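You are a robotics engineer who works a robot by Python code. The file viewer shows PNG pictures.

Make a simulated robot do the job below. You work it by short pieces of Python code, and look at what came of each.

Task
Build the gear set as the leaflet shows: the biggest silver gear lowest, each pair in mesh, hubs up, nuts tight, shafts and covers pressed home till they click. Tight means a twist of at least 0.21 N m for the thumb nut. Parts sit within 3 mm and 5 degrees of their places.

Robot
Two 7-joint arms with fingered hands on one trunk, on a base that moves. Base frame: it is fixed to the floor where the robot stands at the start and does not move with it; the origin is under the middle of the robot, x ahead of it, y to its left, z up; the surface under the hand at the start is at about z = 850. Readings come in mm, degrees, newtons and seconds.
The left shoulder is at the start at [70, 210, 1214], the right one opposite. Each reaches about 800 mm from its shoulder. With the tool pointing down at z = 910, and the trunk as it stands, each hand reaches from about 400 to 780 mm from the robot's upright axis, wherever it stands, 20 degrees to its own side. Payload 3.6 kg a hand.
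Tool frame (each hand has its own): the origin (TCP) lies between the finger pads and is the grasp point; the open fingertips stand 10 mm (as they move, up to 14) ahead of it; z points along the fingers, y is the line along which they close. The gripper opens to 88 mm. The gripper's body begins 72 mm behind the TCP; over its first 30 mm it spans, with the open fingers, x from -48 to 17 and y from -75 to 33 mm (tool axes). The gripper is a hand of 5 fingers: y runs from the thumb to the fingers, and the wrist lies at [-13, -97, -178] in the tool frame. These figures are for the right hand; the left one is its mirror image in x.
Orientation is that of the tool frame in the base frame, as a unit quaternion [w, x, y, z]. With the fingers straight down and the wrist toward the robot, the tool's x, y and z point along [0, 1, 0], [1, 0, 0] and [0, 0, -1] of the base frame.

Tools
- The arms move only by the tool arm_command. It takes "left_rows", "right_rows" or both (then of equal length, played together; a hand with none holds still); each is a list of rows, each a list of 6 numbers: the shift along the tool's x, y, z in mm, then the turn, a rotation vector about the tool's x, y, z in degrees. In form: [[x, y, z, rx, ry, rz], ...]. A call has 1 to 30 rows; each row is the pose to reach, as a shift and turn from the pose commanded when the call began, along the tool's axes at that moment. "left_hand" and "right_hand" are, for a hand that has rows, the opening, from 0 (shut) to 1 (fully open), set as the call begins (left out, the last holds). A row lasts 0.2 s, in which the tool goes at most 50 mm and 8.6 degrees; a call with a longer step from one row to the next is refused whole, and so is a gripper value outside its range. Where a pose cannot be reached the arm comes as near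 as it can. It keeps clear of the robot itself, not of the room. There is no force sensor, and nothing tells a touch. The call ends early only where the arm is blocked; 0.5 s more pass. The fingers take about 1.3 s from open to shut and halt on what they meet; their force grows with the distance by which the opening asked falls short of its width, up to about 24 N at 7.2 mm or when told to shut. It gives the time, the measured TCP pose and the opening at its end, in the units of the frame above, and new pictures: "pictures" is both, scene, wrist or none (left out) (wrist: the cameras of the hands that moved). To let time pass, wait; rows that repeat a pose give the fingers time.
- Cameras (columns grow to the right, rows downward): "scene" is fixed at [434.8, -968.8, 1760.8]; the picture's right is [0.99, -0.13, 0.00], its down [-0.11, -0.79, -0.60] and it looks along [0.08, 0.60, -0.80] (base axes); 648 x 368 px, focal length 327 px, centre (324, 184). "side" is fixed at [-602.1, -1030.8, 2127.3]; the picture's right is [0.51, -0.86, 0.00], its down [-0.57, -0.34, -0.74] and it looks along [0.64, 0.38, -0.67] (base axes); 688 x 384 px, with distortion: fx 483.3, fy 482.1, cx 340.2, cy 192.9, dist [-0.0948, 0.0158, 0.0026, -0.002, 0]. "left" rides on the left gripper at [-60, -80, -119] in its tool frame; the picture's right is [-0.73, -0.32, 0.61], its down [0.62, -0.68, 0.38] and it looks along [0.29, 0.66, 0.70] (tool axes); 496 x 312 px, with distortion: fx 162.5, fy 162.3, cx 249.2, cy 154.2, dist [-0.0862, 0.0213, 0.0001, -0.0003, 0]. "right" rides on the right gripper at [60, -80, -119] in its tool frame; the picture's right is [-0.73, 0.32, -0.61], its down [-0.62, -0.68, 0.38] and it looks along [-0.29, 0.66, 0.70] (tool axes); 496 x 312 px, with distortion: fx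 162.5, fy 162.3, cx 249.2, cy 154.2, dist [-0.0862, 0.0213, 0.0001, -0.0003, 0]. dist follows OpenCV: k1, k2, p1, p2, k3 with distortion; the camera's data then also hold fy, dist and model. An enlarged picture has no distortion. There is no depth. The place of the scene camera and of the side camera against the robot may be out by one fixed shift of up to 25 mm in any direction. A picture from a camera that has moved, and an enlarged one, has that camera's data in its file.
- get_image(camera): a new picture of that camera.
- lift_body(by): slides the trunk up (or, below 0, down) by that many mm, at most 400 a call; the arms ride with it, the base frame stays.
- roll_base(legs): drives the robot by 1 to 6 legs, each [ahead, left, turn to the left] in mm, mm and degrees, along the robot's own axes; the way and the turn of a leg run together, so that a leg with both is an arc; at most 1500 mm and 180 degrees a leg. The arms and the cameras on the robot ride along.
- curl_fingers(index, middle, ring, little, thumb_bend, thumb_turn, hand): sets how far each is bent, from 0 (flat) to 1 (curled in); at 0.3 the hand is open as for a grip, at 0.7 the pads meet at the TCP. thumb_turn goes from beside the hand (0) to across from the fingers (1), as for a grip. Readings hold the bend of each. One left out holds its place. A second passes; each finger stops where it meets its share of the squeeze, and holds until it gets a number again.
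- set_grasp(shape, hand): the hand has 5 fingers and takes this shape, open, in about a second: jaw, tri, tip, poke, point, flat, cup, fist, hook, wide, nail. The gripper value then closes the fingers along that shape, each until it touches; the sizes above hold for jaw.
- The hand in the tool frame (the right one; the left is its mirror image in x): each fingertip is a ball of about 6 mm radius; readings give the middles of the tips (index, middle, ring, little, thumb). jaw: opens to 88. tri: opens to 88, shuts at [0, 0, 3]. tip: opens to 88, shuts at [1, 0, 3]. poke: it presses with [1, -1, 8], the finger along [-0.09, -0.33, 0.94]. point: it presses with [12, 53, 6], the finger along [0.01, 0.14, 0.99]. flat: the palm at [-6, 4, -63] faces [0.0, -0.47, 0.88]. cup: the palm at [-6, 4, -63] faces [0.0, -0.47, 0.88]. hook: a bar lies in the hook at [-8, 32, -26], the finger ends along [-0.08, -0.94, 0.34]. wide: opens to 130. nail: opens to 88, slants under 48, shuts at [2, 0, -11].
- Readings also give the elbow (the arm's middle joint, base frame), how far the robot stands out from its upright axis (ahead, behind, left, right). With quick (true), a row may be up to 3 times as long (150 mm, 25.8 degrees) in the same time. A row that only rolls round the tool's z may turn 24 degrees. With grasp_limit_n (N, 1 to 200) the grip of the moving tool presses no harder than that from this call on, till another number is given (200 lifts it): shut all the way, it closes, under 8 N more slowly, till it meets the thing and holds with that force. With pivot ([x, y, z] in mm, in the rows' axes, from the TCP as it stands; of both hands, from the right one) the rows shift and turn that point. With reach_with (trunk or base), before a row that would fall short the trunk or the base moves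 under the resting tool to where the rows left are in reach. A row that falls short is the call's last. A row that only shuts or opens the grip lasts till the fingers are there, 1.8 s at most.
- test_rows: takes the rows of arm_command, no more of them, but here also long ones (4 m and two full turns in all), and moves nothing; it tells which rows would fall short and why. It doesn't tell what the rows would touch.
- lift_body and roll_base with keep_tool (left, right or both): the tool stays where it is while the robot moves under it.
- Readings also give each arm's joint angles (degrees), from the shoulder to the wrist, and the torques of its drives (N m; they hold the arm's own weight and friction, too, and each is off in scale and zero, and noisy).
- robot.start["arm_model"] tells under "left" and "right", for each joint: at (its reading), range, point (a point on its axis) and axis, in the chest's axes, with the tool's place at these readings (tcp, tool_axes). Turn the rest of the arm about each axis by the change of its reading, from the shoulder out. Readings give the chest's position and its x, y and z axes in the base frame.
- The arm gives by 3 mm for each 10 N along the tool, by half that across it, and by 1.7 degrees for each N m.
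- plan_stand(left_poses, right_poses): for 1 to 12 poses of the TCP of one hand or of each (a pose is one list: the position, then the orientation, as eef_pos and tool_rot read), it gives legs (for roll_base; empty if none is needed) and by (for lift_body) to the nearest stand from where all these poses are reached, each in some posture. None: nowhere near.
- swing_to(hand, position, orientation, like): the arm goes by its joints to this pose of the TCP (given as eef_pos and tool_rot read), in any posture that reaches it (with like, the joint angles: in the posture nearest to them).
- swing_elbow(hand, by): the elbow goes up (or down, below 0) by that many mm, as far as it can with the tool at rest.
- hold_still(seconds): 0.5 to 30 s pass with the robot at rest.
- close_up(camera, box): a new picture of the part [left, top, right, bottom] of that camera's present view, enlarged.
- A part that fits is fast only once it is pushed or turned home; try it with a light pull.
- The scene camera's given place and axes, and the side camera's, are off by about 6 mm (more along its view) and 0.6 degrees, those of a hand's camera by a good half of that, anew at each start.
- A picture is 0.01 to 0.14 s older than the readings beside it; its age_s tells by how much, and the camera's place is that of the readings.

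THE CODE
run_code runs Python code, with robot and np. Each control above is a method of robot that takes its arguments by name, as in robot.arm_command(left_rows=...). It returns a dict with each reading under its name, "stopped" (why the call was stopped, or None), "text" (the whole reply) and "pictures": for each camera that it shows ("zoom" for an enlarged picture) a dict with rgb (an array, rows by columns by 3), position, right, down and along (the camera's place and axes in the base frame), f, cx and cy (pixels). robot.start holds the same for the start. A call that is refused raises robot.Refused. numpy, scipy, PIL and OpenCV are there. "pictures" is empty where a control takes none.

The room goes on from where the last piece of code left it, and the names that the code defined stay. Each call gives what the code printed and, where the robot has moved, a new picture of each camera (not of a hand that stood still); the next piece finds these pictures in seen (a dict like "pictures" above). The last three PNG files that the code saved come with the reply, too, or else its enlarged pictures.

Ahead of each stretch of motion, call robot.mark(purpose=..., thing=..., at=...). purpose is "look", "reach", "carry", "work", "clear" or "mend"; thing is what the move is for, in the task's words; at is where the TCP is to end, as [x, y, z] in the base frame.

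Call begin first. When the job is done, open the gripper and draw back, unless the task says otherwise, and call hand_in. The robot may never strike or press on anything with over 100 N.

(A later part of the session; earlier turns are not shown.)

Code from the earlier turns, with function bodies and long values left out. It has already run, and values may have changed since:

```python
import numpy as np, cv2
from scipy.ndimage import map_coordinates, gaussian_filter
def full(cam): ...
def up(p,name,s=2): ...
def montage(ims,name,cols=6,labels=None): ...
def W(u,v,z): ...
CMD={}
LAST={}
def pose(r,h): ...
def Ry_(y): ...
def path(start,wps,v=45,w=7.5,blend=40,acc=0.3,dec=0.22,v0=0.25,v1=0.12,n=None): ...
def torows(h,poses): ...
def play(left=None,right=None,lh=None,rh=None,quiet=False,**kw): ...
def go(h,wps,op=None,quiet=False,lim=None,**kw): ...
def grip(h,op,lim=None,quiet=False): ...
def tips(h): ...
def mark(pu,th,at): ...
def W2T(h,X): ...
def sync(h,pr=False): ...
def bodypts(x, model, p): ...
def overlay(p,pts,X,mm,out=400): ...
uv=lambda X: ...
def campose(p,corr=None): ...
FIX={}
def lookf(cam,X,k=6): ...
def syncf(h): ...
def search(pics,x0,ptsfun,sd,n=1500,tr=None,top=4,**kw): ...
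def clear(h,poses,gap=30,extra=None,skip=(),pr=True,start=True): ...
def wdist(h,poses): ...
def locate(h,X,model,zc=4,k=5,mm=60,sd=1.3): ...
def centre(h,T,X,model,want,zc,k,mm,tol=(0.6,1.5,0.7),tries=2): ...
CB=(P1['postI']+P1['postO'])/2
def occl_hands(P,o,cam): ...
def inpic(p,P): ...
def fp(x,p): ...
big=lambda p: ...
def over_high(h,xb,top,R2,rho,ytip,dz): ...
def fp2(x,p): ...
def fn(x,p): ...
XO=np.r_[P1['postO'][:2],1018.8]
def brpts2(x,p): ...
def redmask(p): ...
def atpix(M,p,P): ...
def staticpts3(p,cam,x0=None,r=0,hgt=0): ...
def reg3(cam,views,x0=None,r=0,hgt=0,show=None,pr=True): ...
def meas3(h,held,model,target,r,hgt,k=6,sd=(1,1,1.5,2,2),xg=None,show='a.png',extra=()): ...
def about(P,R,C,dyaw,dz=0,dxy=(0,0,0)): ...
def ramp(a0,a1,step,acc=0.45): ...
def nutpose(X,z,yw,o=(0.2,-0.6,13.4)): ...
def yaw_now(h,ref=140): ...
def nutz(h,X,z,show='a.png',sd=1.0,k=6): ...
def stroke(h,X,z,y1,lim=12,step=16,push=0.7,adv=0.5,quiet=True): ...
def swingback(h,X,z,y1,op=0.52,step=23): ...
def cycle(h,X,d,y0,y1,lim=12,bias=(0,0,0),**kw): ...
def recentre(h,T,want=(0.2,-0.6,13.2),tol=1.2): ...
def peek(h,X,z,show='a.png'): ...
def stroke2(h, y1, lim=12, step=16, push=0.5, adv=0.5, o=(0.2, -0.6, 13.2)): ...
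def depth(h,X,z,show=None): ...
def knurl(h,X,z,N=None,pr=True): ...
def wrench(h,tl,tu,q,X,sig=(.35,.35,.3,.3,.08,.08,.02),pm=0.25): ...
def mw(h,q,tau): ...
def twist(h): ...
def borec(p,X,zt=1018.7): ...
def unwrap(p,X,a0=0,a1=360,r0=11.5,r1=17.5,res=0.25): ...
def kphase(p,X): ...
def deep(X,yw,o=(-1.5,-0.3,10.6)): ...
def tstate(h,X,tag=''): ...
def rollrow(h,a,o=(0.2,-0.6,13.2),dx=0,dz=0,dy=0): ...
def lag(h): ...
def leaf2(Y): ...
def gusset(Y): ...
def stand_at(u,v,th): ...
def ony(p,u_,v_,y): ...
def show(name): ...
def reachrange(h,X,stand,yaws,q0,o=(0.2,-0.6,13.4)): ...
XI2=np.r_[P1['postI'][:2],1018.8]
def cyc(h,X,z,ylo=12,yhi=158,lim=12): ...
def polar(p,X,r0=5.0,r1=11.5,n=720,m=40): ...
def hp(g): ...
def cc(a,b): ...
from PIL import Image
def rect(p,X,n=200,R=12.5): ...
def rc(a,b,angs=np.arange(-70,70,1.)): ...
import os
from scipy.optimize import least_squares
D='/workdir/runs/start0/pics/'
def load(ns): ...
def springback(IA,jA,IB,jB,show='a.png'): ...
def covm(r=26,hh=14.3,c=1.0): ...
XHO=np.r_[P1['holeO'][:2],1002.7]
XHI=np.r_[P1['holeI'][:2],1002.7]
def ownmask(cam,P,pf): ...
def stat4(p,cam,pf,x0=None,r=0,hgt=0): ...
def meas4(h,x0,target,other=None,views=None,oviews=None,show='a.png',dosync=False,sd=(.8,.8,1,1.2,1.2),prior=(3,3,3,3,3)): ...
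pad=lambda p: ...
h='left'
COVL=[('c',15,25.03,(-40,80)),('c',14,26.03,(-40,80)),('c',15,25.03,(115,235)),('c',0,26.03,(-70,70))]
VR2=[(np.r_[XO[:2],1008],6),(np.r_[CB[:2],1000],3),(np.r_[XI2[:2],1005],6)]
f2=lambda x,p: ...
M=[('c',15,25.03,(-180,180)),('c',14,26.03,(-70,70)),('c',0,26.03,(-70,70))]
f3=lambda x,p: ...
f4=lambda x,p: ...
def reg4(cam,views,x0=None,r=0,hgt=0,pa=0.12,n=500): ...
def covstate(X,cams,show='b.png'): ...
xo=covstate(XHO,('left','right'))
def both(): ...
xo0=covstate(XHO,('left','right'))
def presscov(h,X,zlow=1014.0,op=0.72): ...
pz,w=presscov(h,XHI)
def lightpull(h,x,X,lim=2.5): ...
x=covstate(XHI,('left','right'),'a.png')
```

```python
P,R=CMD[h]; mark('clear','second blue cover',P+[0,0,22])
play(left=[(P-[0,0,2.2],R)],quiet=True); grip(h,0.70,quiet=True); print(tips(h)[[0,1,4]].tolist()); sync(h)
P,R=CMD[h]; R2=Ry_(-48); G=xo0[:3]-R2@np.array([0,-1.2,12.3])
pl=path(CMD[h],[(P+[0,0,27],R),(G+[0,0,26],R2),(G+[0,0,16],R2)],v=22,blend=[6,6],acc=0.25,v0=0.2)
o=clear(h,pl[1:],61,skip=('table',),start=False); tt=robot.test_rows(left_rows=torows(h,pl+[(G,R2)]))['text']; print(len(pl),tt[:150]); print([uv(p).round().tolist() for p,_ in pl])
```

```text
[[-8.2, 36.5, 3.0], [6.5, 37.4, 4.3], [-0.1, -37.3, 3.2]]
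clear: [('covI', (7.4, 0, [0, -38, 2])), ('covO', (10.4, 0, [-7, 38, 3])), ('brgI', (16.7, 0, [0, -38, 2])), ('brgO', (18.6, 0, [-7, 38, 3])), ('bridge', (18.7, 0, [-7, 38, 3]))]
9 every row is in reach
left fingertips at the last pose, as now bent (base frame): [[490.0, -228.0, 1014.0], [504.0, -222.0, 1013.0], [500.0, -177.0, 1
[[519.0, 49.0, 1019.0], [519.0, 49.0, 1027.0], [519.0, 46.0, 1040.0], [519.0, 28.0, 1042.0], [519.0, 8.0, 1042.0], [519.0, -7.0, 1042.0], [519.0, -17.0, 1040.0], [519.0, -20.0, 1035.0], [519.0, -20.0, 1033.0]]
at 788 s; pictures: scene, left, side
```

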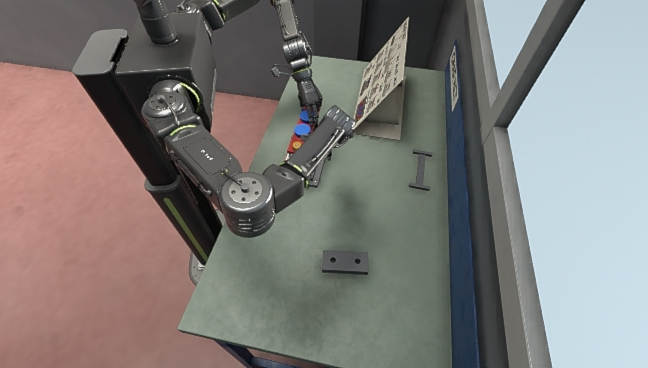

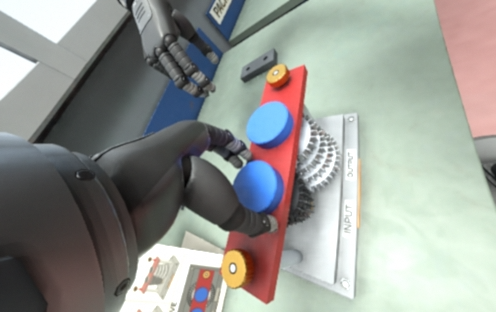

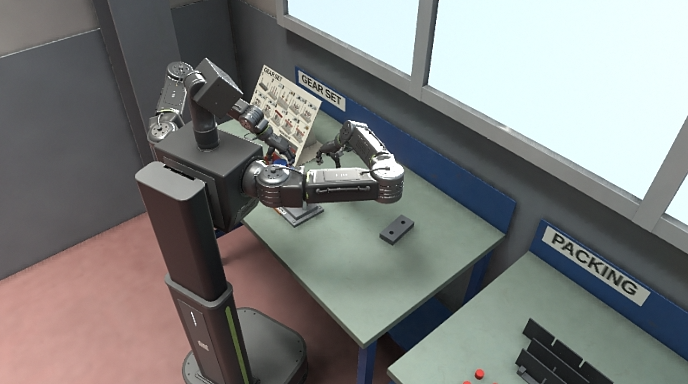

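```python
mark('mend','first blue cover, freed by the pull',G); play(left=pl); sync(h,1)
both(); xi=covstate(XHI,('left','right'),'a.png'); xo=covstate(XHO,('left','right')); syncf(h); print(W2T(h,xo[:3]))
```

```text
left t 790.1 uvz [ 518.67  -19.04 1033.  ] yaw -47.91 tilt [-0.41  0.02] | meas-cmd [-0.36  0.9   0.44] [0.02 0.41 0.09] gap 62.0 q [ 106   29 -113  128   65  -40   45] 
  read-cam [-0.72  1.25  0.4 ] [ 0.15 -0.09 -0.1 ]
  reg4 left [-0.82  1.07 -3.12  0.09  0.02  0.15] (270, 518)
  reg4 right [ 2.18 -0.34 -1.34 -0.12 -0.23 -0.15] (556, 603)
<string>:24: RuntimeWarning: Mean of empty slice.
numpy/_core/_methods.py:144: RuntimeWarning: invalid value encountered in scalar divide
  ret = ret.dtype.type(ret / rcount)
Traceback (most recent call last):
  File "code305", line 2, in <module>
    both(); xi=covstate(XHI,('left','right'),'a.png'); xo=covstate(XHO,('left','right')); syncf(h); print(W2T(h,xo[:3]))
               ~~~~~~~~^^^^^^^^^^^^^^^^^^^^^^^^^^^^^^
  File "code297", line 19, in covstate
    x,q=search(pics,np.r_[X[:2],1003.3,0,0],f,[.6,.6,.7,.4,.4],n=400,prior=[3,3,3,2,2]); print('cover',uv(x[:3]-X),'tilt',tuv(x),q)
        ~~~~~~^^^^^^^^^^^^^^^^^^^^^^^^^^^^^^^^^^^^^^^^^^^^^^^^^^^^^^^^^^^^^^^^^^^^^^^^^
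ValueError: arange: cannot compute length
at 790 s; pictures: scene, left, side, 3374_zoom.png, 3376_zoom.png, 3378_zoom.png
```

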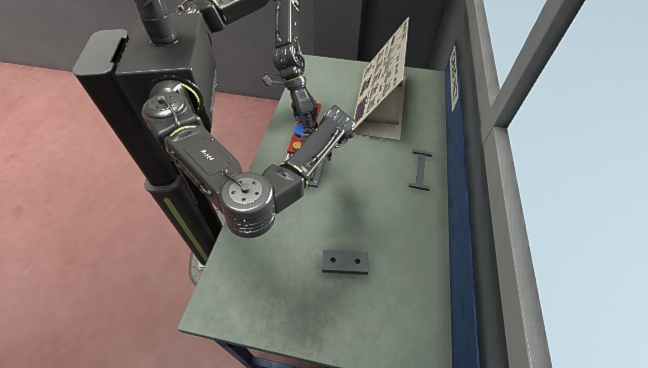

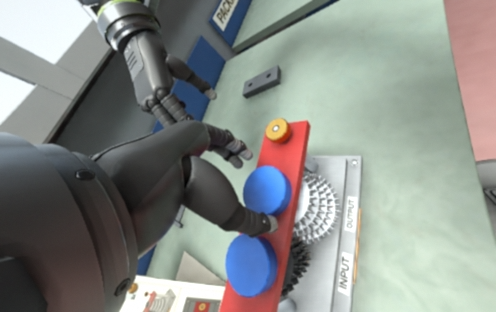

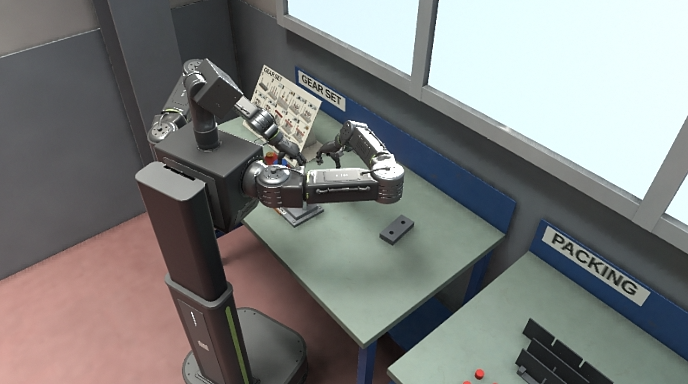

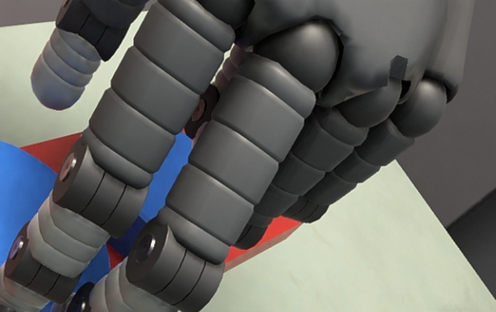

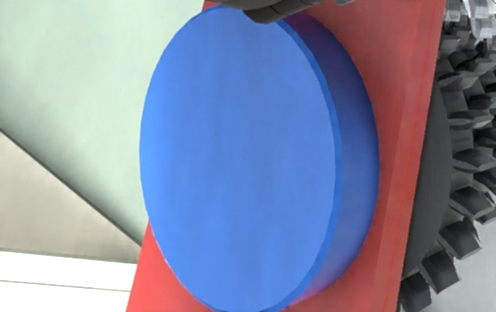

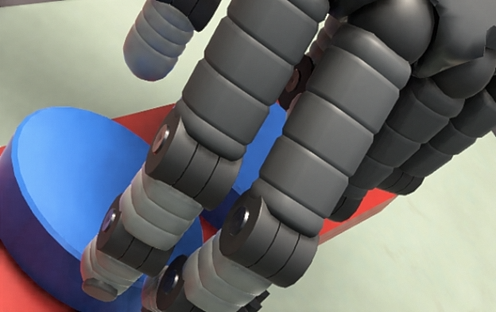

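```python
VL3=[(np.r_[XO[:2],1008],4),(np.r_[XHI[:2],1003],2.5),(np.r_[CB[:2],1000],1.5)]
def both():
    reg4('left',VL3); reg4('right',VR2[:2])
both()
def covz(X,cam,off,k=4):
    p=lookf(cam,X+[0,0,8],k); bp=bodypts(np.r_[X[:2],1003,0,0],M,p)[0]; o,_=campose(p); m=inpic(p,bp)&~occl_hands(bp,o,cam)
    if cam in('left','right'): m&=~ownmask(cam,bp,full(cam))
    c=X+W(*off,0); f=lambda x,p:[a[m] for a in bodypts(np.r_[c[:2]+x[:2],x[2],0,0],M,p)[:2]]
    x,q=search([p],np.r_[0,0,1003.3],f,[.05,.05,.8],n=100,prior=[.02,.02,3]); print(cam,'cover z %.2f'%(x[2]-1002.7),x[:2],q); return overlay(p,f(x,p)[0],X+[0,0,7],70,450)
im=covz(XHI,'left',(0.25,0.15)); im2=covz(XHO,'left',(-0.05,0.5)); xo=covstate(XHO,('left','right')); syncf(h); print(W2T(h,xo[:3])); montage([im,im2],'a.png',2)
```

```text
reg4 left [-0.96  0.61 -3.12 -0.04  0.06  0.16] (344, 600)
  reg4 right [ 2.38 -0.54 -1.31 -0.15 -0.27 -0.22] (519, 553)
left cover z 1.15 [-0.06  1.17] (65, 70)
left cover z 1.29 [ 0.05 -0.04] (39, 63)
cover [-0.03  0.47  1.24] tilt [-1.24 -2.36] (62, 122)
[-0.06  0.82 31.11]
at 790 s; pictures: b.png, a.png
```

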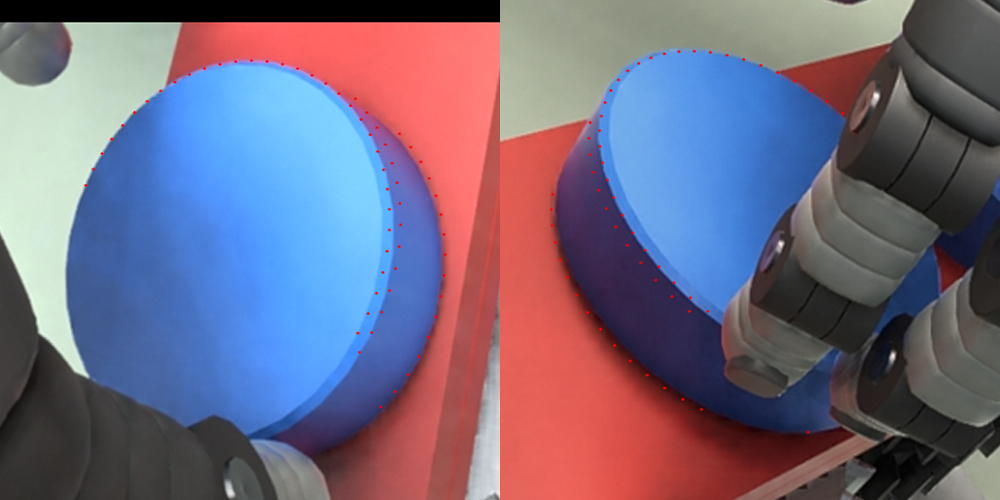

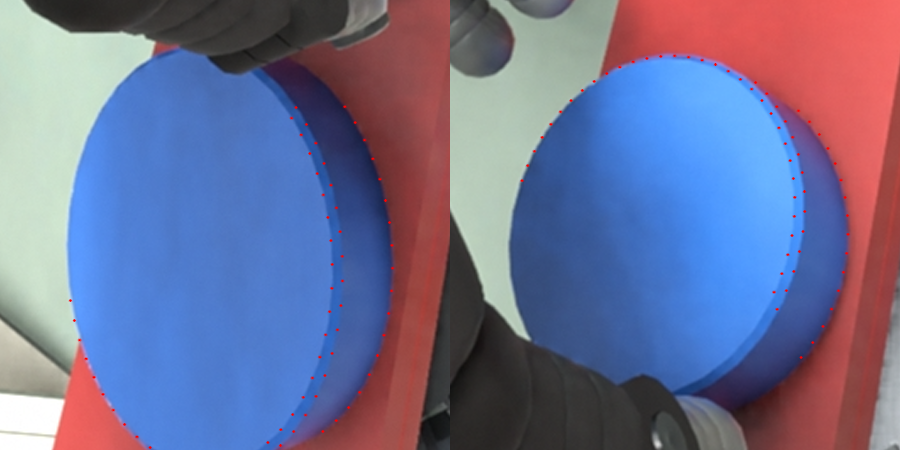

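```python
ims=reg4('left',VL3,n=1500); montage(ims,'a.png',3)
fs=sorted(os.listdir(D)); print([f for f in fs if f.endswith('png') and f[:4].isdigit() and 3335<=int(f[:4])<=3372])
```

```text
reg4 left [-0.75  0.97 -3.04  0.07 -0.    0.14] (344, 600)
['3335_left.png', '3336_zoom.png', '3337_right.png', '3338_zoom.png', '3339_left.png', '3340_right.png', '3341_left.png', '3342_left.png', '3342_right.png', '3342_scene.png', '3342_side.png', '3346_left.png', '3347_zoom.png', '3348_zoom.png', '3349_zoom.png', '3350_right.png', '3351_zoom.png', '3352_zoom.png', '3353_zoom.png', '3354_left.png', '3355_zoom.png', '3356_right.png', '3357_zoom.png', '3358_left.png', '3359_right.png', '3360_left.png', '3360_right.png', '3360_scene.png', '3360_side.png', '3363_left.png', '3365_left.png', '3365_right.png', '3365_scene.png', '3365_side.png', '3367_left.png', '3368_left.png', '3369_zoom.png', '3370_zoom.png', '3371_right.png', '3372_zoom.png']
at 790 s; pictures: a.png
```

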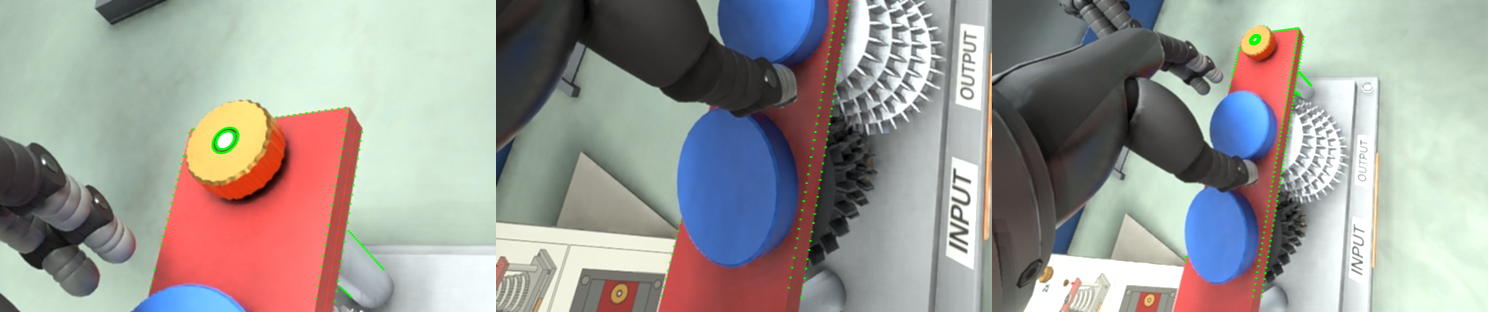

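```python
rs=[f for f in fs if f.endswith('_right.png') and f[:4].isdigit() and 3285<=int(f[:4])<=3400]; print(rs)
def ld(f): return np.array(Image.open(D+f).convert('RGB')).astype(float)
def shift(A,B,box,ch):
    x0,y0,x1,y1=box; a,b=[gaussian_filter(ch(I),0.7) for I in(A,B)]; yy,xx=np.mgrid[y0:y1,x0:x1]; t=a[y0:y1,x0:x1]
    def f(d):
        s=map_coordinates(b,[yy+d[1],xx+d[0]],order=3); return ((s*d[2]+d[3])-t).ravel()
    return least_squares(f,[0,0,1,0],loss='soft_l1',f_scale=0.03).x[:2]
bl=lambda I:(I[...,2]-I[...,0])/(I.sum(2)+30)
A=ld('3342_right.png'); up(A[60:130,160:280].astype(np.uint8),'a.png',8)
for f in rs:
    B=ld(f); s0=shift(A,B,(196,76,222,100),bl); s1=shift(A,B,(229,74,241,88),bl); print(f,s0.round(2),(s1-s0).round(2))
```

```text
['3290_right.png', '3296_right.png', '3299_right.png', '3302_right.png', '3305_right.png', '3307_right.png', '3314_right.png', '3320_right.png', '3323_right.png', '3324_right.png', '3331_right.png', '3337_right.png', '3340_right.png', '3342_right.png', '3350_right.png', '3356_right.png', '3359_right.png', '3360_right.png', '3365_right.png', '3371_right.png', '3377_right.png', '3380_right.png', '3381_right.png', '3386_right.png', '3397_right.png', '3400_right.png']
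3290_right.png [-0.04 -0.08] [ 0.08 -0.55]
3296_right.png [-0.05 -0.08] [ 0.09 -0.52]
3299_right.png [-0.05 -0.08] [ 0.07 -0.55]
3302_right.png [-0.05 -0.09] [ 0.08 -0.54]
3305_right.png [-0.05 -0.1 ] [ 0.1  -0.53]
3307_right.png [-0.05 -0.09] [ 0.09 -0.54]
3314_right.png [0.49 0.72] [-0.19 -0.01]
3320_right.png [0.5  0.71] [-0.19  0.  ]
3323_right.png [0.5  0.72] [-0.22  0.01]
3324_right.png [0.5  0.72] [-0.21 -0.  ]
3331_right.png [-0.01  0.  ] [ 0.03 -0.01]
3337_right.png [-0. -0.] [-0.   -0.01]
3340_right.png [0.   0.01] [ 0.01 -0.02]
3342_right.png [0. 0.] [0. 0.]
3350_right.png [-0.   -0.02] [ 0.17 -0.04]
3356_right.png [ 0.01 -0.03] [ 0.13 -0.03]
3359_right.png [ 0.01 -0.02] [ 0.12 -0.03]
3360_right.png [-0.   -0.03] [ 0.15 -0.02]
3365_right.png [-0.01 -0.04] [ 0.1  -0.04]
3371_right.png [ 0.   -0.35] [-1.98  5.06]
3377_right.png [-0.01 -0.34] [-1.69  4.65]
3380_right.png [-0.   -0.32] [-1.86  4.89]
3381_right.png [ 0.   -0.34] [-1.91  5.03]
3386_right.png [ 0.01 -0.34] [-1.86  5.07]
3397_right.png [ 0.01 -0.36] [-1.85  4.81]
3400_right.png [ 0.01 -0.34] [-1.78  4.72]
at 790 s; pictures: a.png
```

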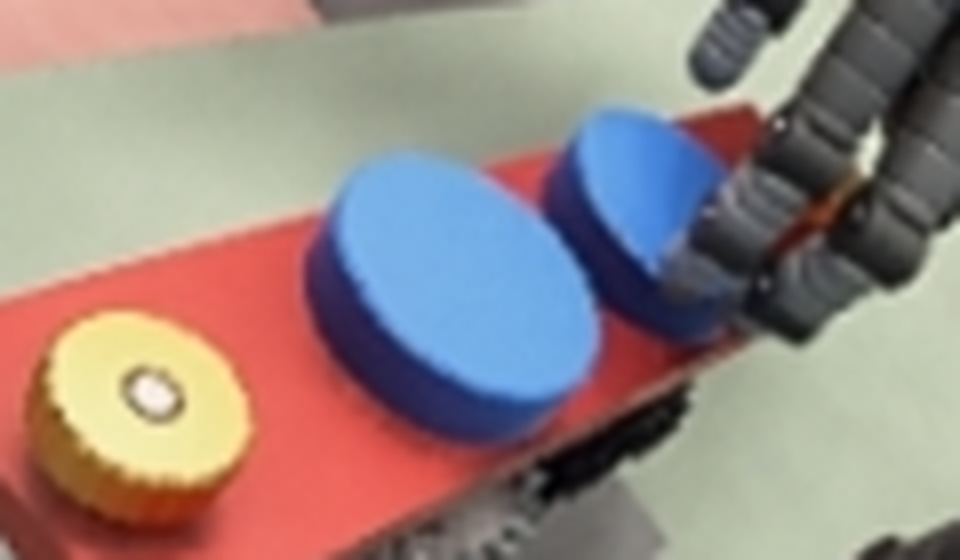

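```python
gr=lambda I:(I[...,1]-I[...,0]*0.5-I[...,2]*0.5)/(I.sum(2)+30); 
for f in ['3305_right.png','3360_right.png','3365_right.png','3371_right.png','3400_right.png']:
    B=ld(f); print(f,'nutO',shift(A,B,(162,96,194,128),gr).round(2),'covO left',shift(A,B,(195,76,212,100),bl).round(2),'covO bottom',shift(A,B,(197,98,218,118),bl).round(2),'bridge end',shift(A,B,(140,95,165,130),gr).round(2))
up(np.hstack([ld(f)[60:130,160:280] for f in('3365_right.png','3400_right.png')]).astype(np.uint8),'a.png',6)
```

```text
3305_right.png nutO [-0.01 -0.17] covO left [-0.04 -0.11] covO bottom [-0.06 -0.13] bridge end [ 0.01 -0.13]
3360_right.png nutO [ 0.03 -0.07] covO left [ 0.02 -0.04] covO bottom [ 0.   -0.04] bridge end [-0.04 -0.02]
3365_right.png nutO [ 0.05 -0.13] covO left [ 0.01 -0.06] covO bottom [-0.01 -0.05] bridge end [ 0.02 -0.05]
3371_right.png nutO [ 0.1  -0.24] covO left [ 0.12 -0.19] covO bottom [-0.73 -0.55] bridge end [ 0.12 -0.22]
3400_right.png nutO [ 0.1  -0.21] covO left [ 0.13 -0.18] covO bottom [-0.72 -0.53] bridge end [ 0.12 -0.23]
at 790 s; pictures: a.png
```

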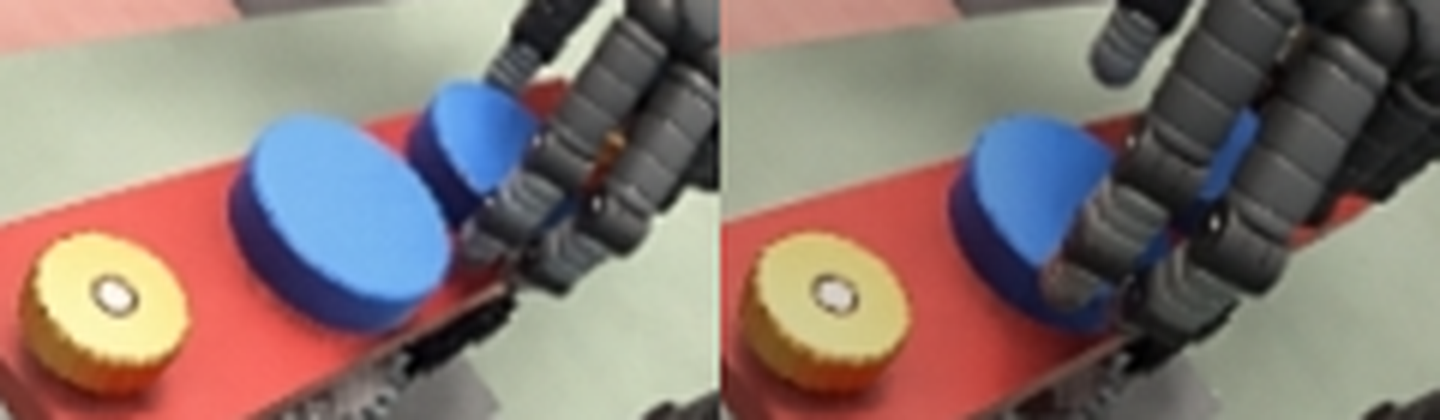

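```python
FIX.pop(h,None); sync(h); XC=np.r_[xo0[:2],1004.2]
T=locate(h,XC,COVL,zc=8,k=4,mm=85)
T=centre(h,T,XC,COVL,(0.0,-1.0,12.0),zc=8,k=4,mm=85,tol=(0.9,1.6,1.2),tries=1)
assert abs(T[0])<1.5 and abs(T[1]+1)<2.5 and 10<T[2]<14
grip(h,0,lim=8,quiet=True); print(LAST['left_finger_gap'],tips(h)[[0,1,4]].tolist()); tu=np.array(LAST['left_joint torques']); Pc=pose(LAST,h); Cc=CMD[h]
P,R=CMD[h]; play(left=[(P+[0,0,z],R) for z in(1,3.5,7,10,11)]); print(tips(h)[[0,1,4]].tolist()); lag(h)
wrench(h,LAST['left_joint torques'],tu,LAST['left_joint angles'],np.r_[XHO[:2],1015])
cs=CMD[h]; x=meas4(h,XC.tolist()+[0,0]+np.array([0,0,11,0,0]),XHO+W(-0.05,0.5,0),'right',VL3,VR2[:2])
```

```text
part d [ 0.94 -1.16 -1.79] (77, 84) in tool [ 0.12 -0.1  30.19]
part d [ 0.79 -0.13 -1.47] (68, 84) in tool [-0.7  -1.05 11.45]
44.2 [[-8.0, 28.3, 3.9], [6.9, 27.4, 3.0], [0.0, -30.4, 2.8]]
left t 794.9 uvz [ 520.64  -19.2  1027.1 ] yaw -47.91 tilt [-0.41  0.02] | meas-cmd [0.31 0.28 1.92] [ 0.07  0.04 -0.04] gap 44.1 q [ 104   29 -113  127   64  -40   45] 
[[-8.4, 28.0, 3.0], [6.9, 27.4, 3.0], [0.6, -30.8, 3.2]]
    meas-cmd [ 0.4 -0.  -1.9] [0.08 0.02 0.04]
F [ 0.88 -1.26  0.17] M [ 0.25  0.19 -0.09] sd Mz 0.099 resid [-0.09  0.3  -0.1   0.29 -0.06  0.02  0.  ] J7 [-0.03 -0.03  0.01 -0.23  0.56  0.8 ]
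  reg4 left [-1.45  0.21 -1.13 -0.03  0.07 -0.01] (328, 578)
  reg4 right [ 2.31 -0.62 -1.19 -0.14 -0.27 -0.2 ] (531, 557)
off [-0.21  0.09] z 1016.10 tilt [ 0.17 -0.81] (77, 83)
at 795 s; pictures: scene, left, side, a.png
```

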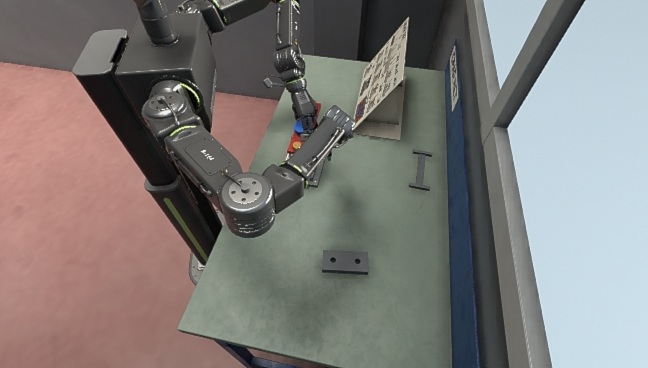

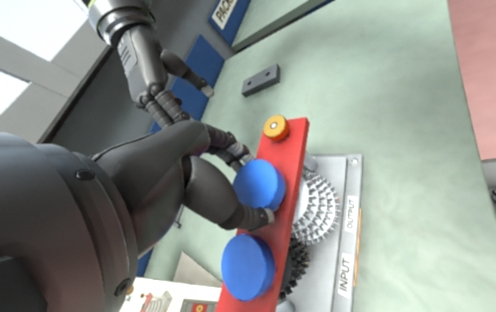

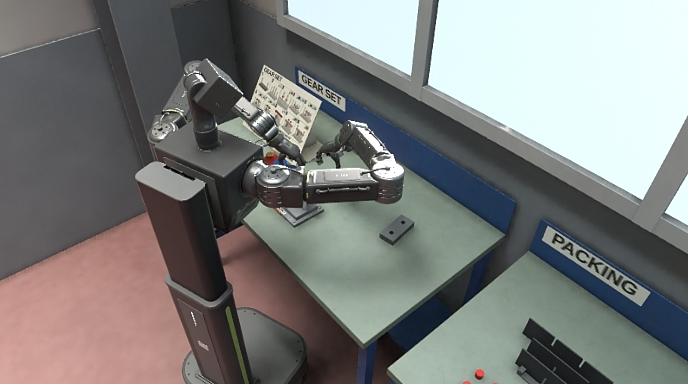

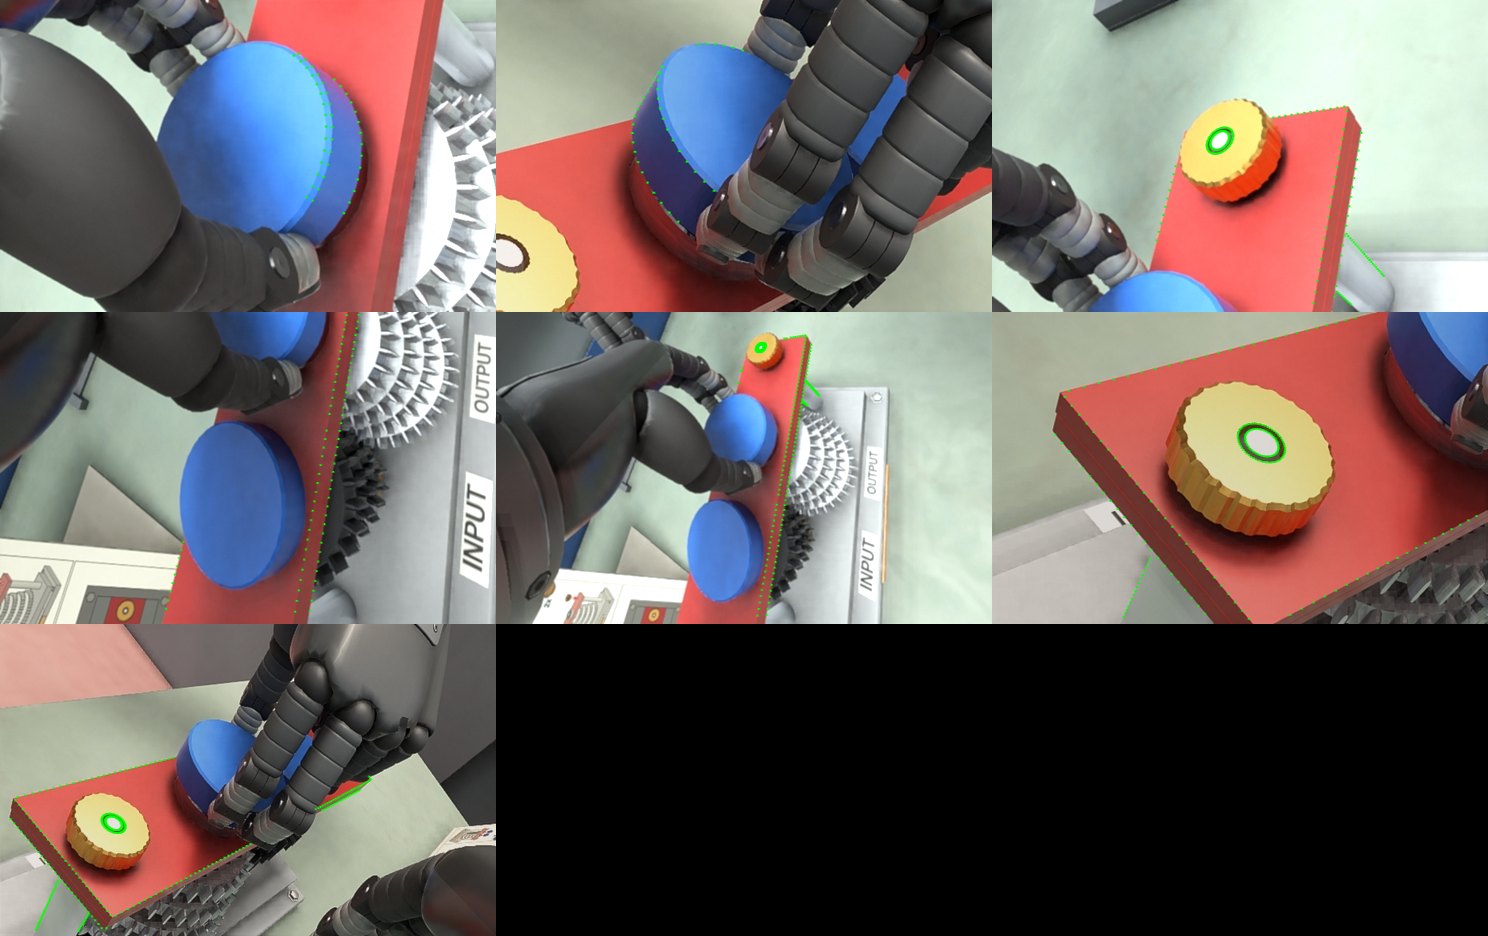

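```python
P,R=CMD[h]; dd=W(0.15,-0.1,0)
play(left=[(P+dd-[0,0,z],R) for z in(1,3,5,7,9,10.6,11.3)]); print(tips(h)[[0,1,4]].tolist()); lag(h)
wrench(h,LAST['left_joint torques'],tu,LAST['left_joint angles'],np.r_[XHO[:2],1015])
x=meas4(h,x-np.array([0,0,11.3,0,0]),XHO+W(-0.05,0.5,0),'right',VL3,VR2[:2])
```

```text
left t 796.5 uvz [ 519.81  -18.96 1015.1 ] yaw -47.91 tilt [-0.41  0.02] | meas-cmd [-0.66  0.62  1.22] [ 0.07  0.04 -0.04] gap 44.2 q [ 102   29 -113  127   61  -40   46] 
[[-7.0, 27.2, 2.9], [6.9, 27.4, 3.0], [0.6, -30.8, 3.2]]
    meas-cmd [-0.1 -0.9 -1.2] [0.08 0.02 0.04]
F [-0.74 -1.48 -1.46] M [ 0.13 -0.22  0.21] sd Mz 0.101 resid [ 0.21  0.08 -0.21 -0.13  0.03  0.04 -0.  ] J7 [-0.02 -0.02  0.01 -0.23  0.56  0.8 ]
  reg4 left [-0.85  1.93 -1.85  0.03  0.13  0.11] (336, 568)
  reg4 right [ 2.49 -0.55 -1.22 -0.16 -0.31 -0.2 ] (507, 527)
off [-0.47  0.55] z 1005.18 tilt [-1.06 -1.14] (71, 81)
at 797 s; pictures: scene, left, side, a.png
```

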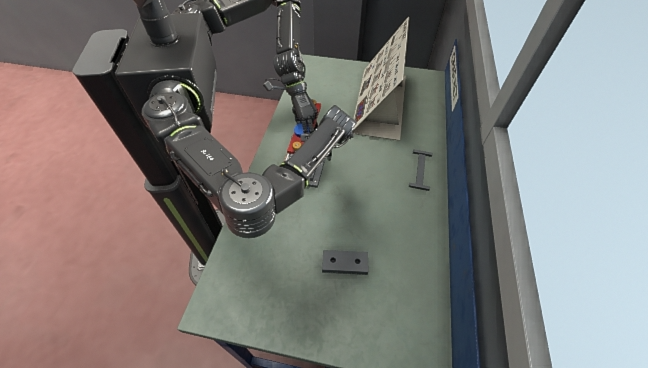

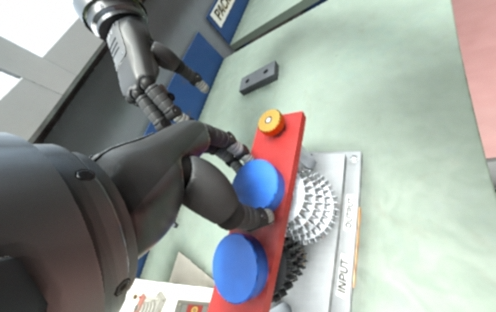

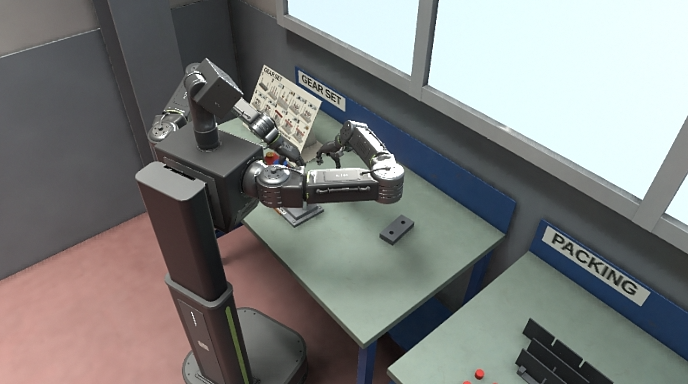

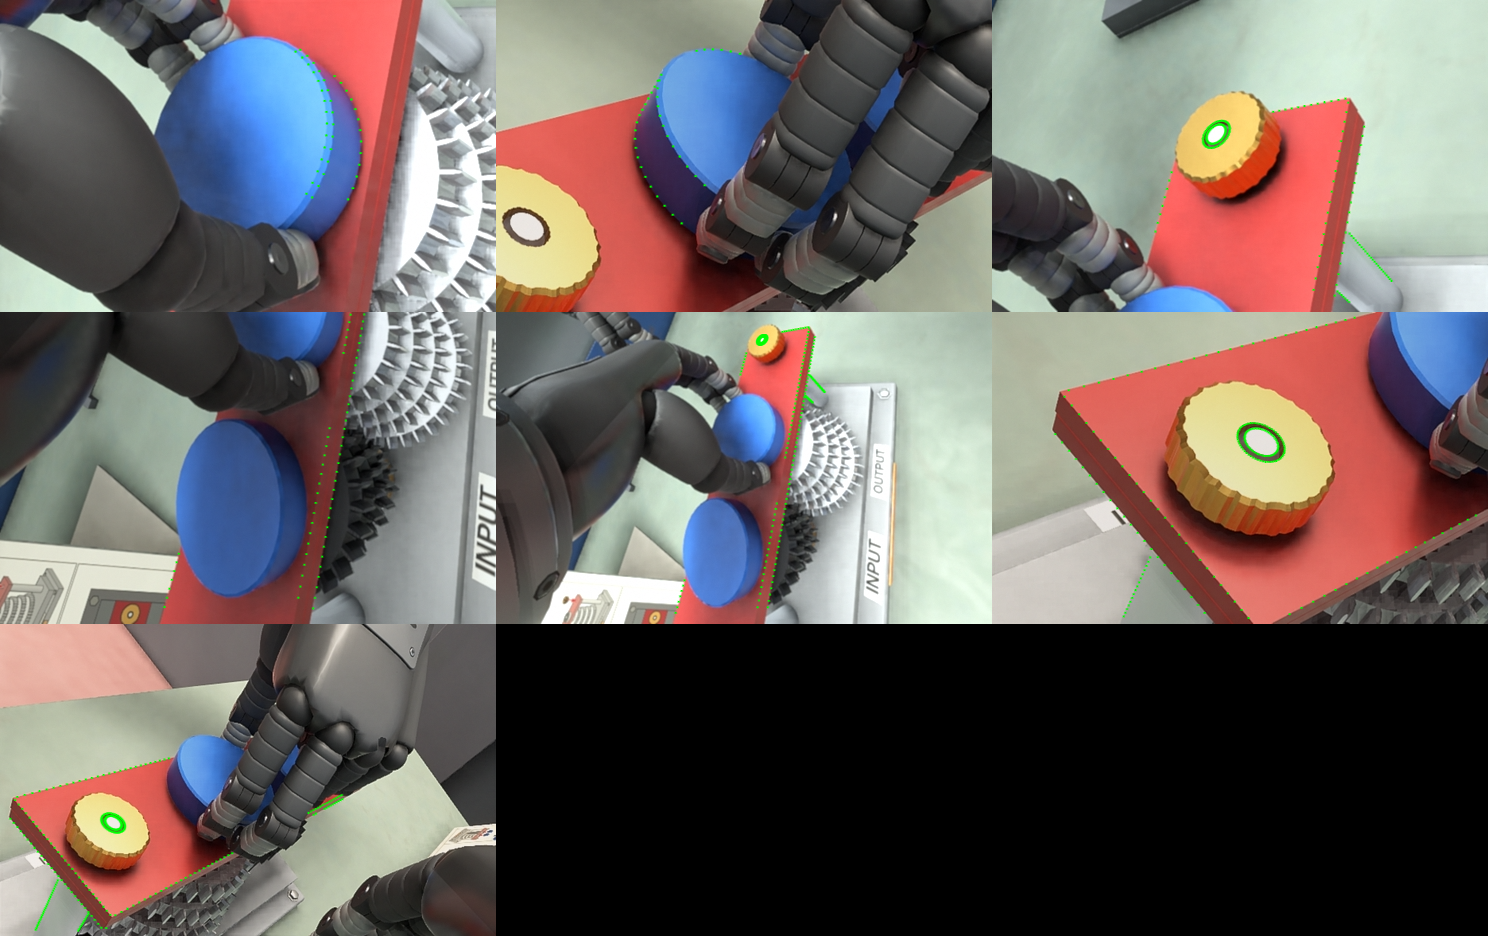

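```python
def dpx(tag=''):
    B=np.mean([full('right')['rgb'].astype(float) for i in range(2)],0)
    s0=(shift(A,B,(162,96,194,128),gr)+shift(A,B,(140,95,165,130),gr))/2
    print(tag,'camera',s0.round(2),'cover O',(shift(A,B,(195,76,211,100),bl)-s0).round(2),'cover I',(shift(A,B,(229,74,241,88),bl)-s0).round(2))
FIX.pop(h,None); sync(h); P,R=CMD[h]; R2=Ry_(-48); XP=np.r_[P[:2],0]+R@np.array([0,-1.3,0]); print(uv(XP-XHO)); XP=(XP+XHO)/2
top=np.r_[XP[:2],1033.5]-R2@np.array([0,-0.3,0]); mark('work','press the first blue cover home',np.r_[XHO[:2],1027])
grip(h,0.68,quiet=True); play(left=path(CMD[h],[(P+[0,0,11],R),(top,R2)],v=10,blend=5),quiet=True); dpx('loose')
pz,w=presscov(h,XP,zlow=1013.0); dpx('pressed')
```

```text
[    0.91    -0.42 -1002.7 ]
loose camera [ 0.44 -0.  ] cover O [-0.61 -0.13] cover I [-1.98  4.62]
[[-7.1, 1.0, 3.1], [8.5, 0.1, 2.0], [0.2, -2.6, 1.2]]
    meas-cmd [  0.8   0.6 -11.1] [-0.63  0.23  0.03]
[[-7.0, -2.2, 1.4], [7.7, -2.1, 1.2], [0.2, 2.4, 0.7]]
F [ -1.8    3.45 -32.94] M [-0.19 -0.07 -0.11] sd Mz 0.102 resid [ 0.11 -0.24  0.04 -0.14  0.03 -0.01 -0.  ] J7 [-0.03 -0.02  0.01 -0.24  0.56  0.79]
pressed camera [1.17 0.57] cover O [-0.65  0.21] cover I [ 0.98 -0.33]
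at 804 s; pictures: scene, left, side
```

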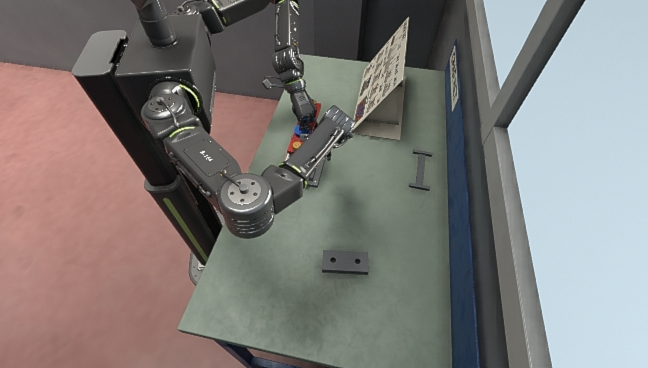

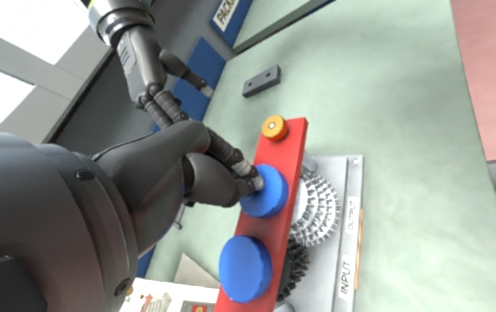

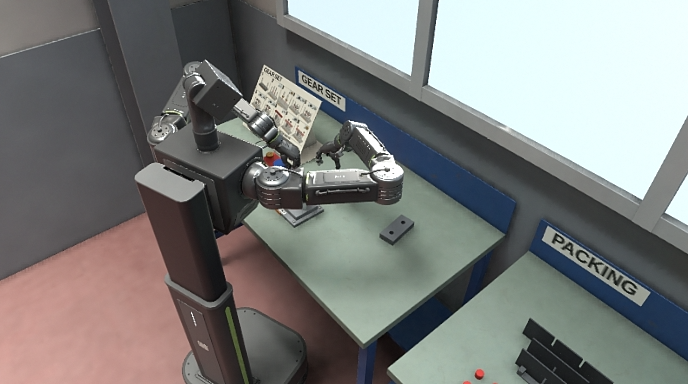

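```python
both(); x=covstate(XHO,('left','right'),None); covz(XHO,'right',(-0.05,0.5),6)
play(left=[pz(z) for z in(1016,1022,1028.5,1031.5)],quiet=True); grip(h,0.68); print(tips(h)[[0,1,4]].tolist())
both(); x=covstate(XHO,('left','right'),'a.png'); covz(XHO,'right',(-0.05,0.5),6); dpx('released')
```

```text
reg4 left [-0.13 -0.52 -2.16  0.01  0.06  0.05] (352, 579)
  reg4 right [ 0.98 -0.76 -0.12 -0.24 -0.23 -0.21] (557, 590)
cover [-0.17  0.29  0.26] tilt [-0.31  0.09] (107, 136)
right cover z 0.23 [-0.32 -0.03] (82, 86)
left t 806.7 uvz [ 520.09  -18.54 1028.9 ] yaw -48.03 tilt [0.2  0.12] | meas-cmd [ 1.12  1.49 -2.6 ] [ 0.12 -0.2  -0.03] gap 61.4 q [ 105   29 -113  128   64  -40   45] 
[[-7.3, 36.1, 3.0], [6.2, 35.5, 3.2], [0.0, -37.0, 2.3]]
  reg4 left [-1.21 -1.09 -0.87 -0.    0.09 -0.05] (326, 577)
  reg4 right [ 2.86  1.15 -0.87 -0.25 -0.3  -0.39] (449, 475)
cover [-0.31  0.34  0.11] tilt [0.18 0.2 ] (100, 122)
right cover z 0.04 [-0.33  0.12] (52, 57)
released camera [0.54 0.16] cover O [-0.61  0.16] cover I [-2.35  5.23]
at 807 s; pictures: scene, left, side, a.png
```

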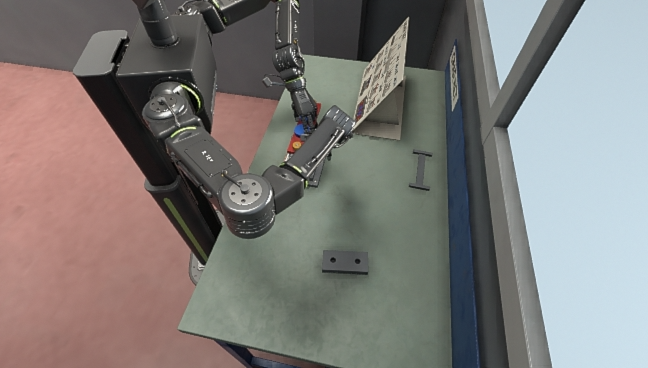

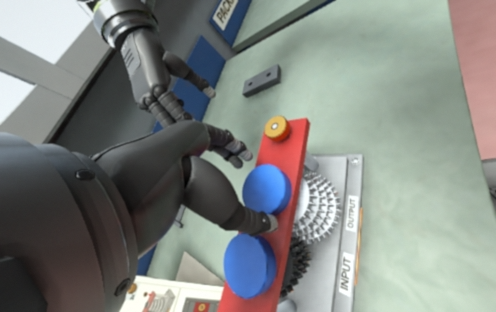

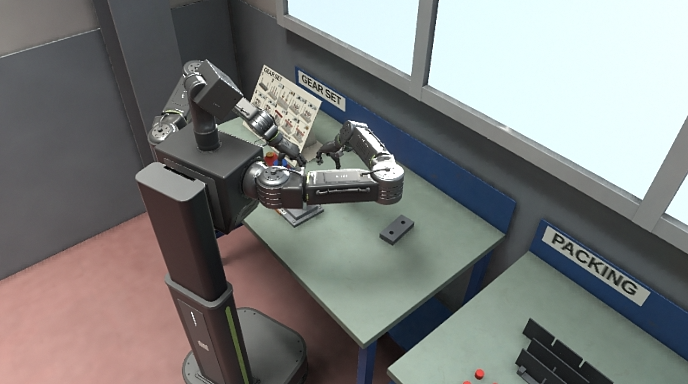

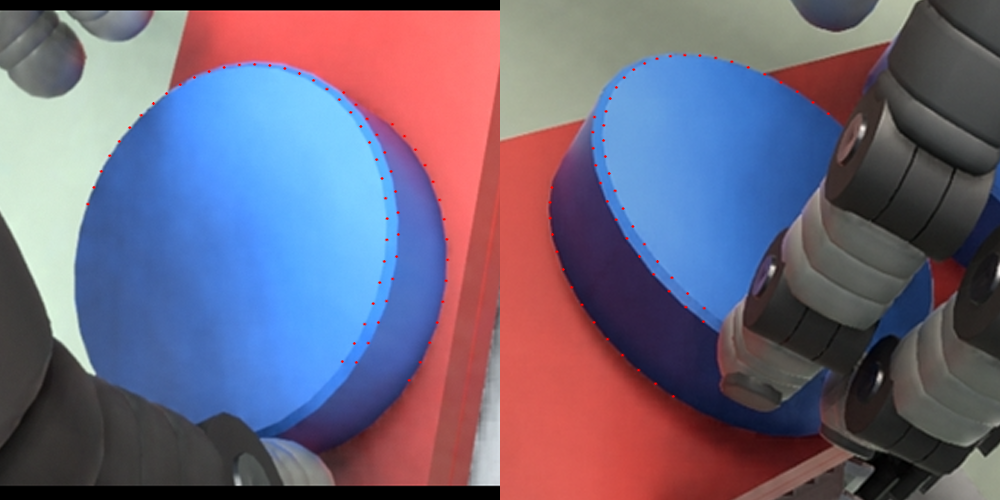

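```python
syncf(h); print(W2T(h,x[:3])); lightpull(h,x,XHO); both(); x=covstate(XHO,('left','right'),'a.png'); dpx('pulled')
```

```text
[-1.39  0.27 27.95]
in tool [-0.09 -2.   11.88]
48.9 [[-8.2, 29.2, 3.7], [7.2, 29.1, 3.2], [0.4, -32.2, 2.9]]
hand rose 1.6000000000000227 [[-8.2, 29.2, 3.7], [7.3, 29.8, 3.0], [0.4, -32.2, 2.9]]
F [-0.37  3.    2.64] M [-0.19  0.12 -0.15] sd Mz 0.100 resid [-0.23 -0.13  0.27  0.03 -0.   -0.04 -0.  ] J7 [-0.03 -0.02  0.01 -0.24  0.56  0.8 ]
  reg4 left [-1.24 -0.73 -2.07 -0.06  0.08 -0.04] (338, 557)
  reg4 right [ 1.87 -0.72 -0.09 -0.3  -0.26 -0.26] (498, 524)
cover [0.2  0.5  1.26] tilt [-5.12 -2.08] (51, 93)
pulled camera [ 0.82 -0.28] cover O [-0.75  0.36] cover I [-2.11  7.67]
at 811 s; pictures: scene, left, side, a.png
```

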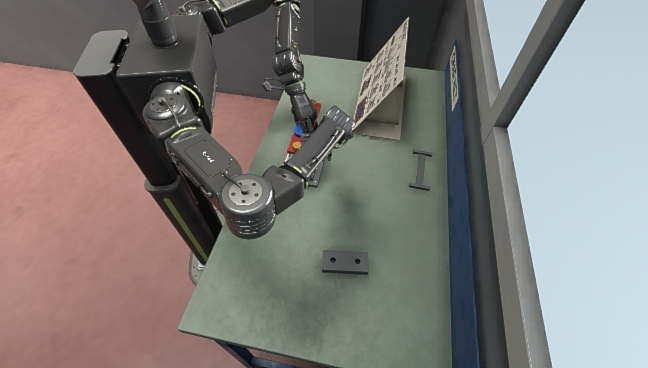

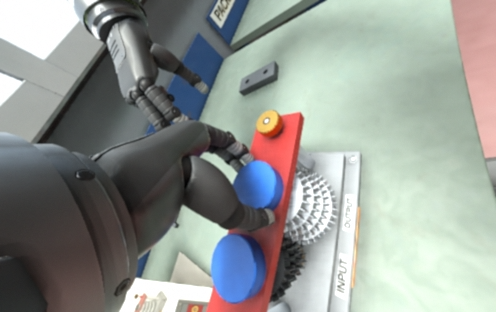

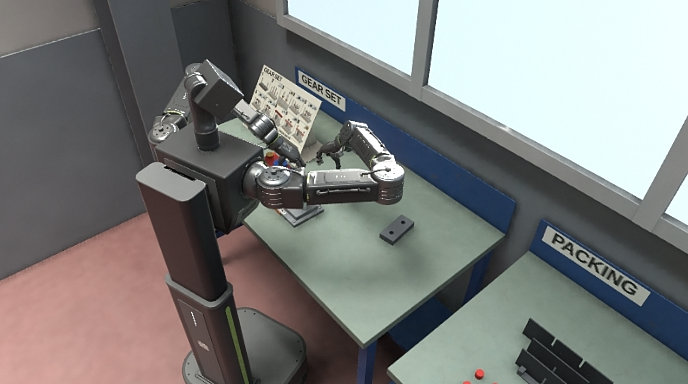

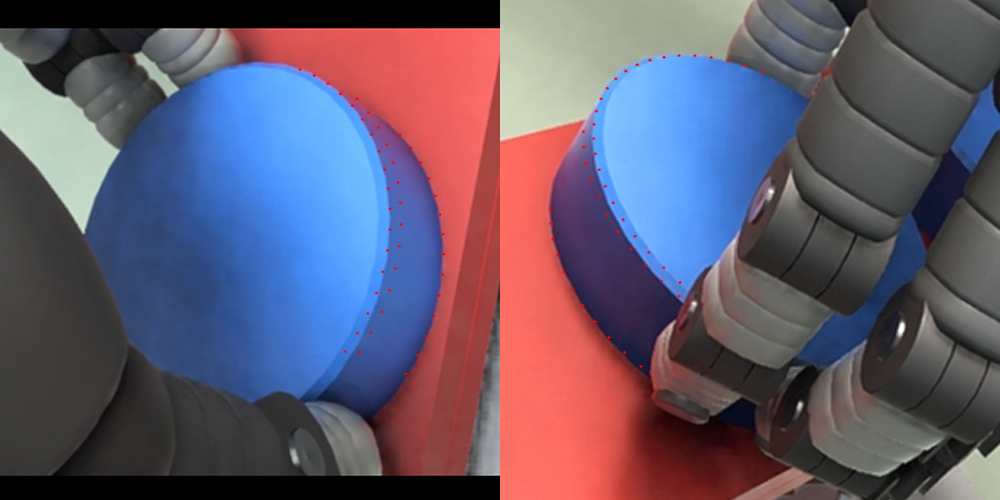

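```python
P,R=CMD[h]; Pk=W(455,255,1065); mark('clear','blue cover',Pk)
play(left=[(P-[0,0,2.0],R)],quiet=True); grip(h,0.72,quiet=True); print(tips(h)[[0,1,4]].tolist()); FIX.pop(h,None); sync(h); P,R=CMD[h]
pl=path(CMD[h],[(P+[0,0,40],R),(Pk,Ry_(-48))],v=38,blend=[14],acc=0.22,v0=0.15)
o=clear(h,pl[1:],64,skip=('table',),start=False); print([uv(p).round().tolist() for p,_ in pl],wdist(h,pl)); assert min(v[0] for v in o.values())>3
play(left=pl)
VL4=[(np.r_[XI2[:2],1008],5),(np.r_[XO[:2],1008],6),(np.r_[CB[:2],1000],3)]
reg4('left',VL4); reg4('right',VR2); xi=covstate(XHI,('left','right'),'a.png'); xo=covstate(XHO,('left','right'),'b.png'); dpx('end')
```

```text
[[-7.2, 36.9, 4.1], [6.9, 37.9, 3.4], [0.0, -37.5, 2.6]]
clear: [('covO', (15.5, 0, [-7, 39, 3])), ('covI', (21.9, 0, [0, -39, 2])), ('brgO', (24.1, 0, [-7, 39, 3])), ('bridge', (26.9, 0, [-7, 39, 3])), ('nutO', (27.1, 0, [-7, 39, 3]))]
[[518.0, -20.0, 1021.0], [518.0, -20.0, 1034.0], [517.0, -12.0, 1052.0], [510.0, 16.0, 1057.0], [502.0, 51.0, 1058.0], [494.0, 86.0, 1059.0], [486.0, 121.0, 1060.0], [478.0, 156.0, 1062.0], [470.0, 192.0, 1063.0], [463.0, 219.0, 1064.0], [459.0, 239.0, 1064.0], [456.0, 251.0, 1065.0], [455.0, 255.0, 1065.0]] (291, 334)
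left t 816.7 uvz [ 454.98  255.33 1067.3 ] yaw -48.50 tilt [ 0.16 -0.04] | meas-cmd [-0.02  0.33  2.3 ] [-0.04 -0.16 -0.5 ] gap 65.3 q [ 118   82 -120  124  111  -53  -33] 
  reg4 left [-0.54 -1.79 -2.29 -0.24  0.09  0.08] (674, 964)
  reg4 right [ 1.15  0.39 -1.33 -0.06 -0.13 -0.11] (840, 951)
cover [0.17 0.38 0.34] tilt [0.04 0.12] (188, 216)
cover [-0.31  0.46  0.33] tilt [0.02 0.04] (184, 216)
end camera [0.07 0.58] cover O [-0.46  0.36] cover I [-0.13 -0.4 ]
at 817 s; pictures: scene, left, side, a.png, b.png
```

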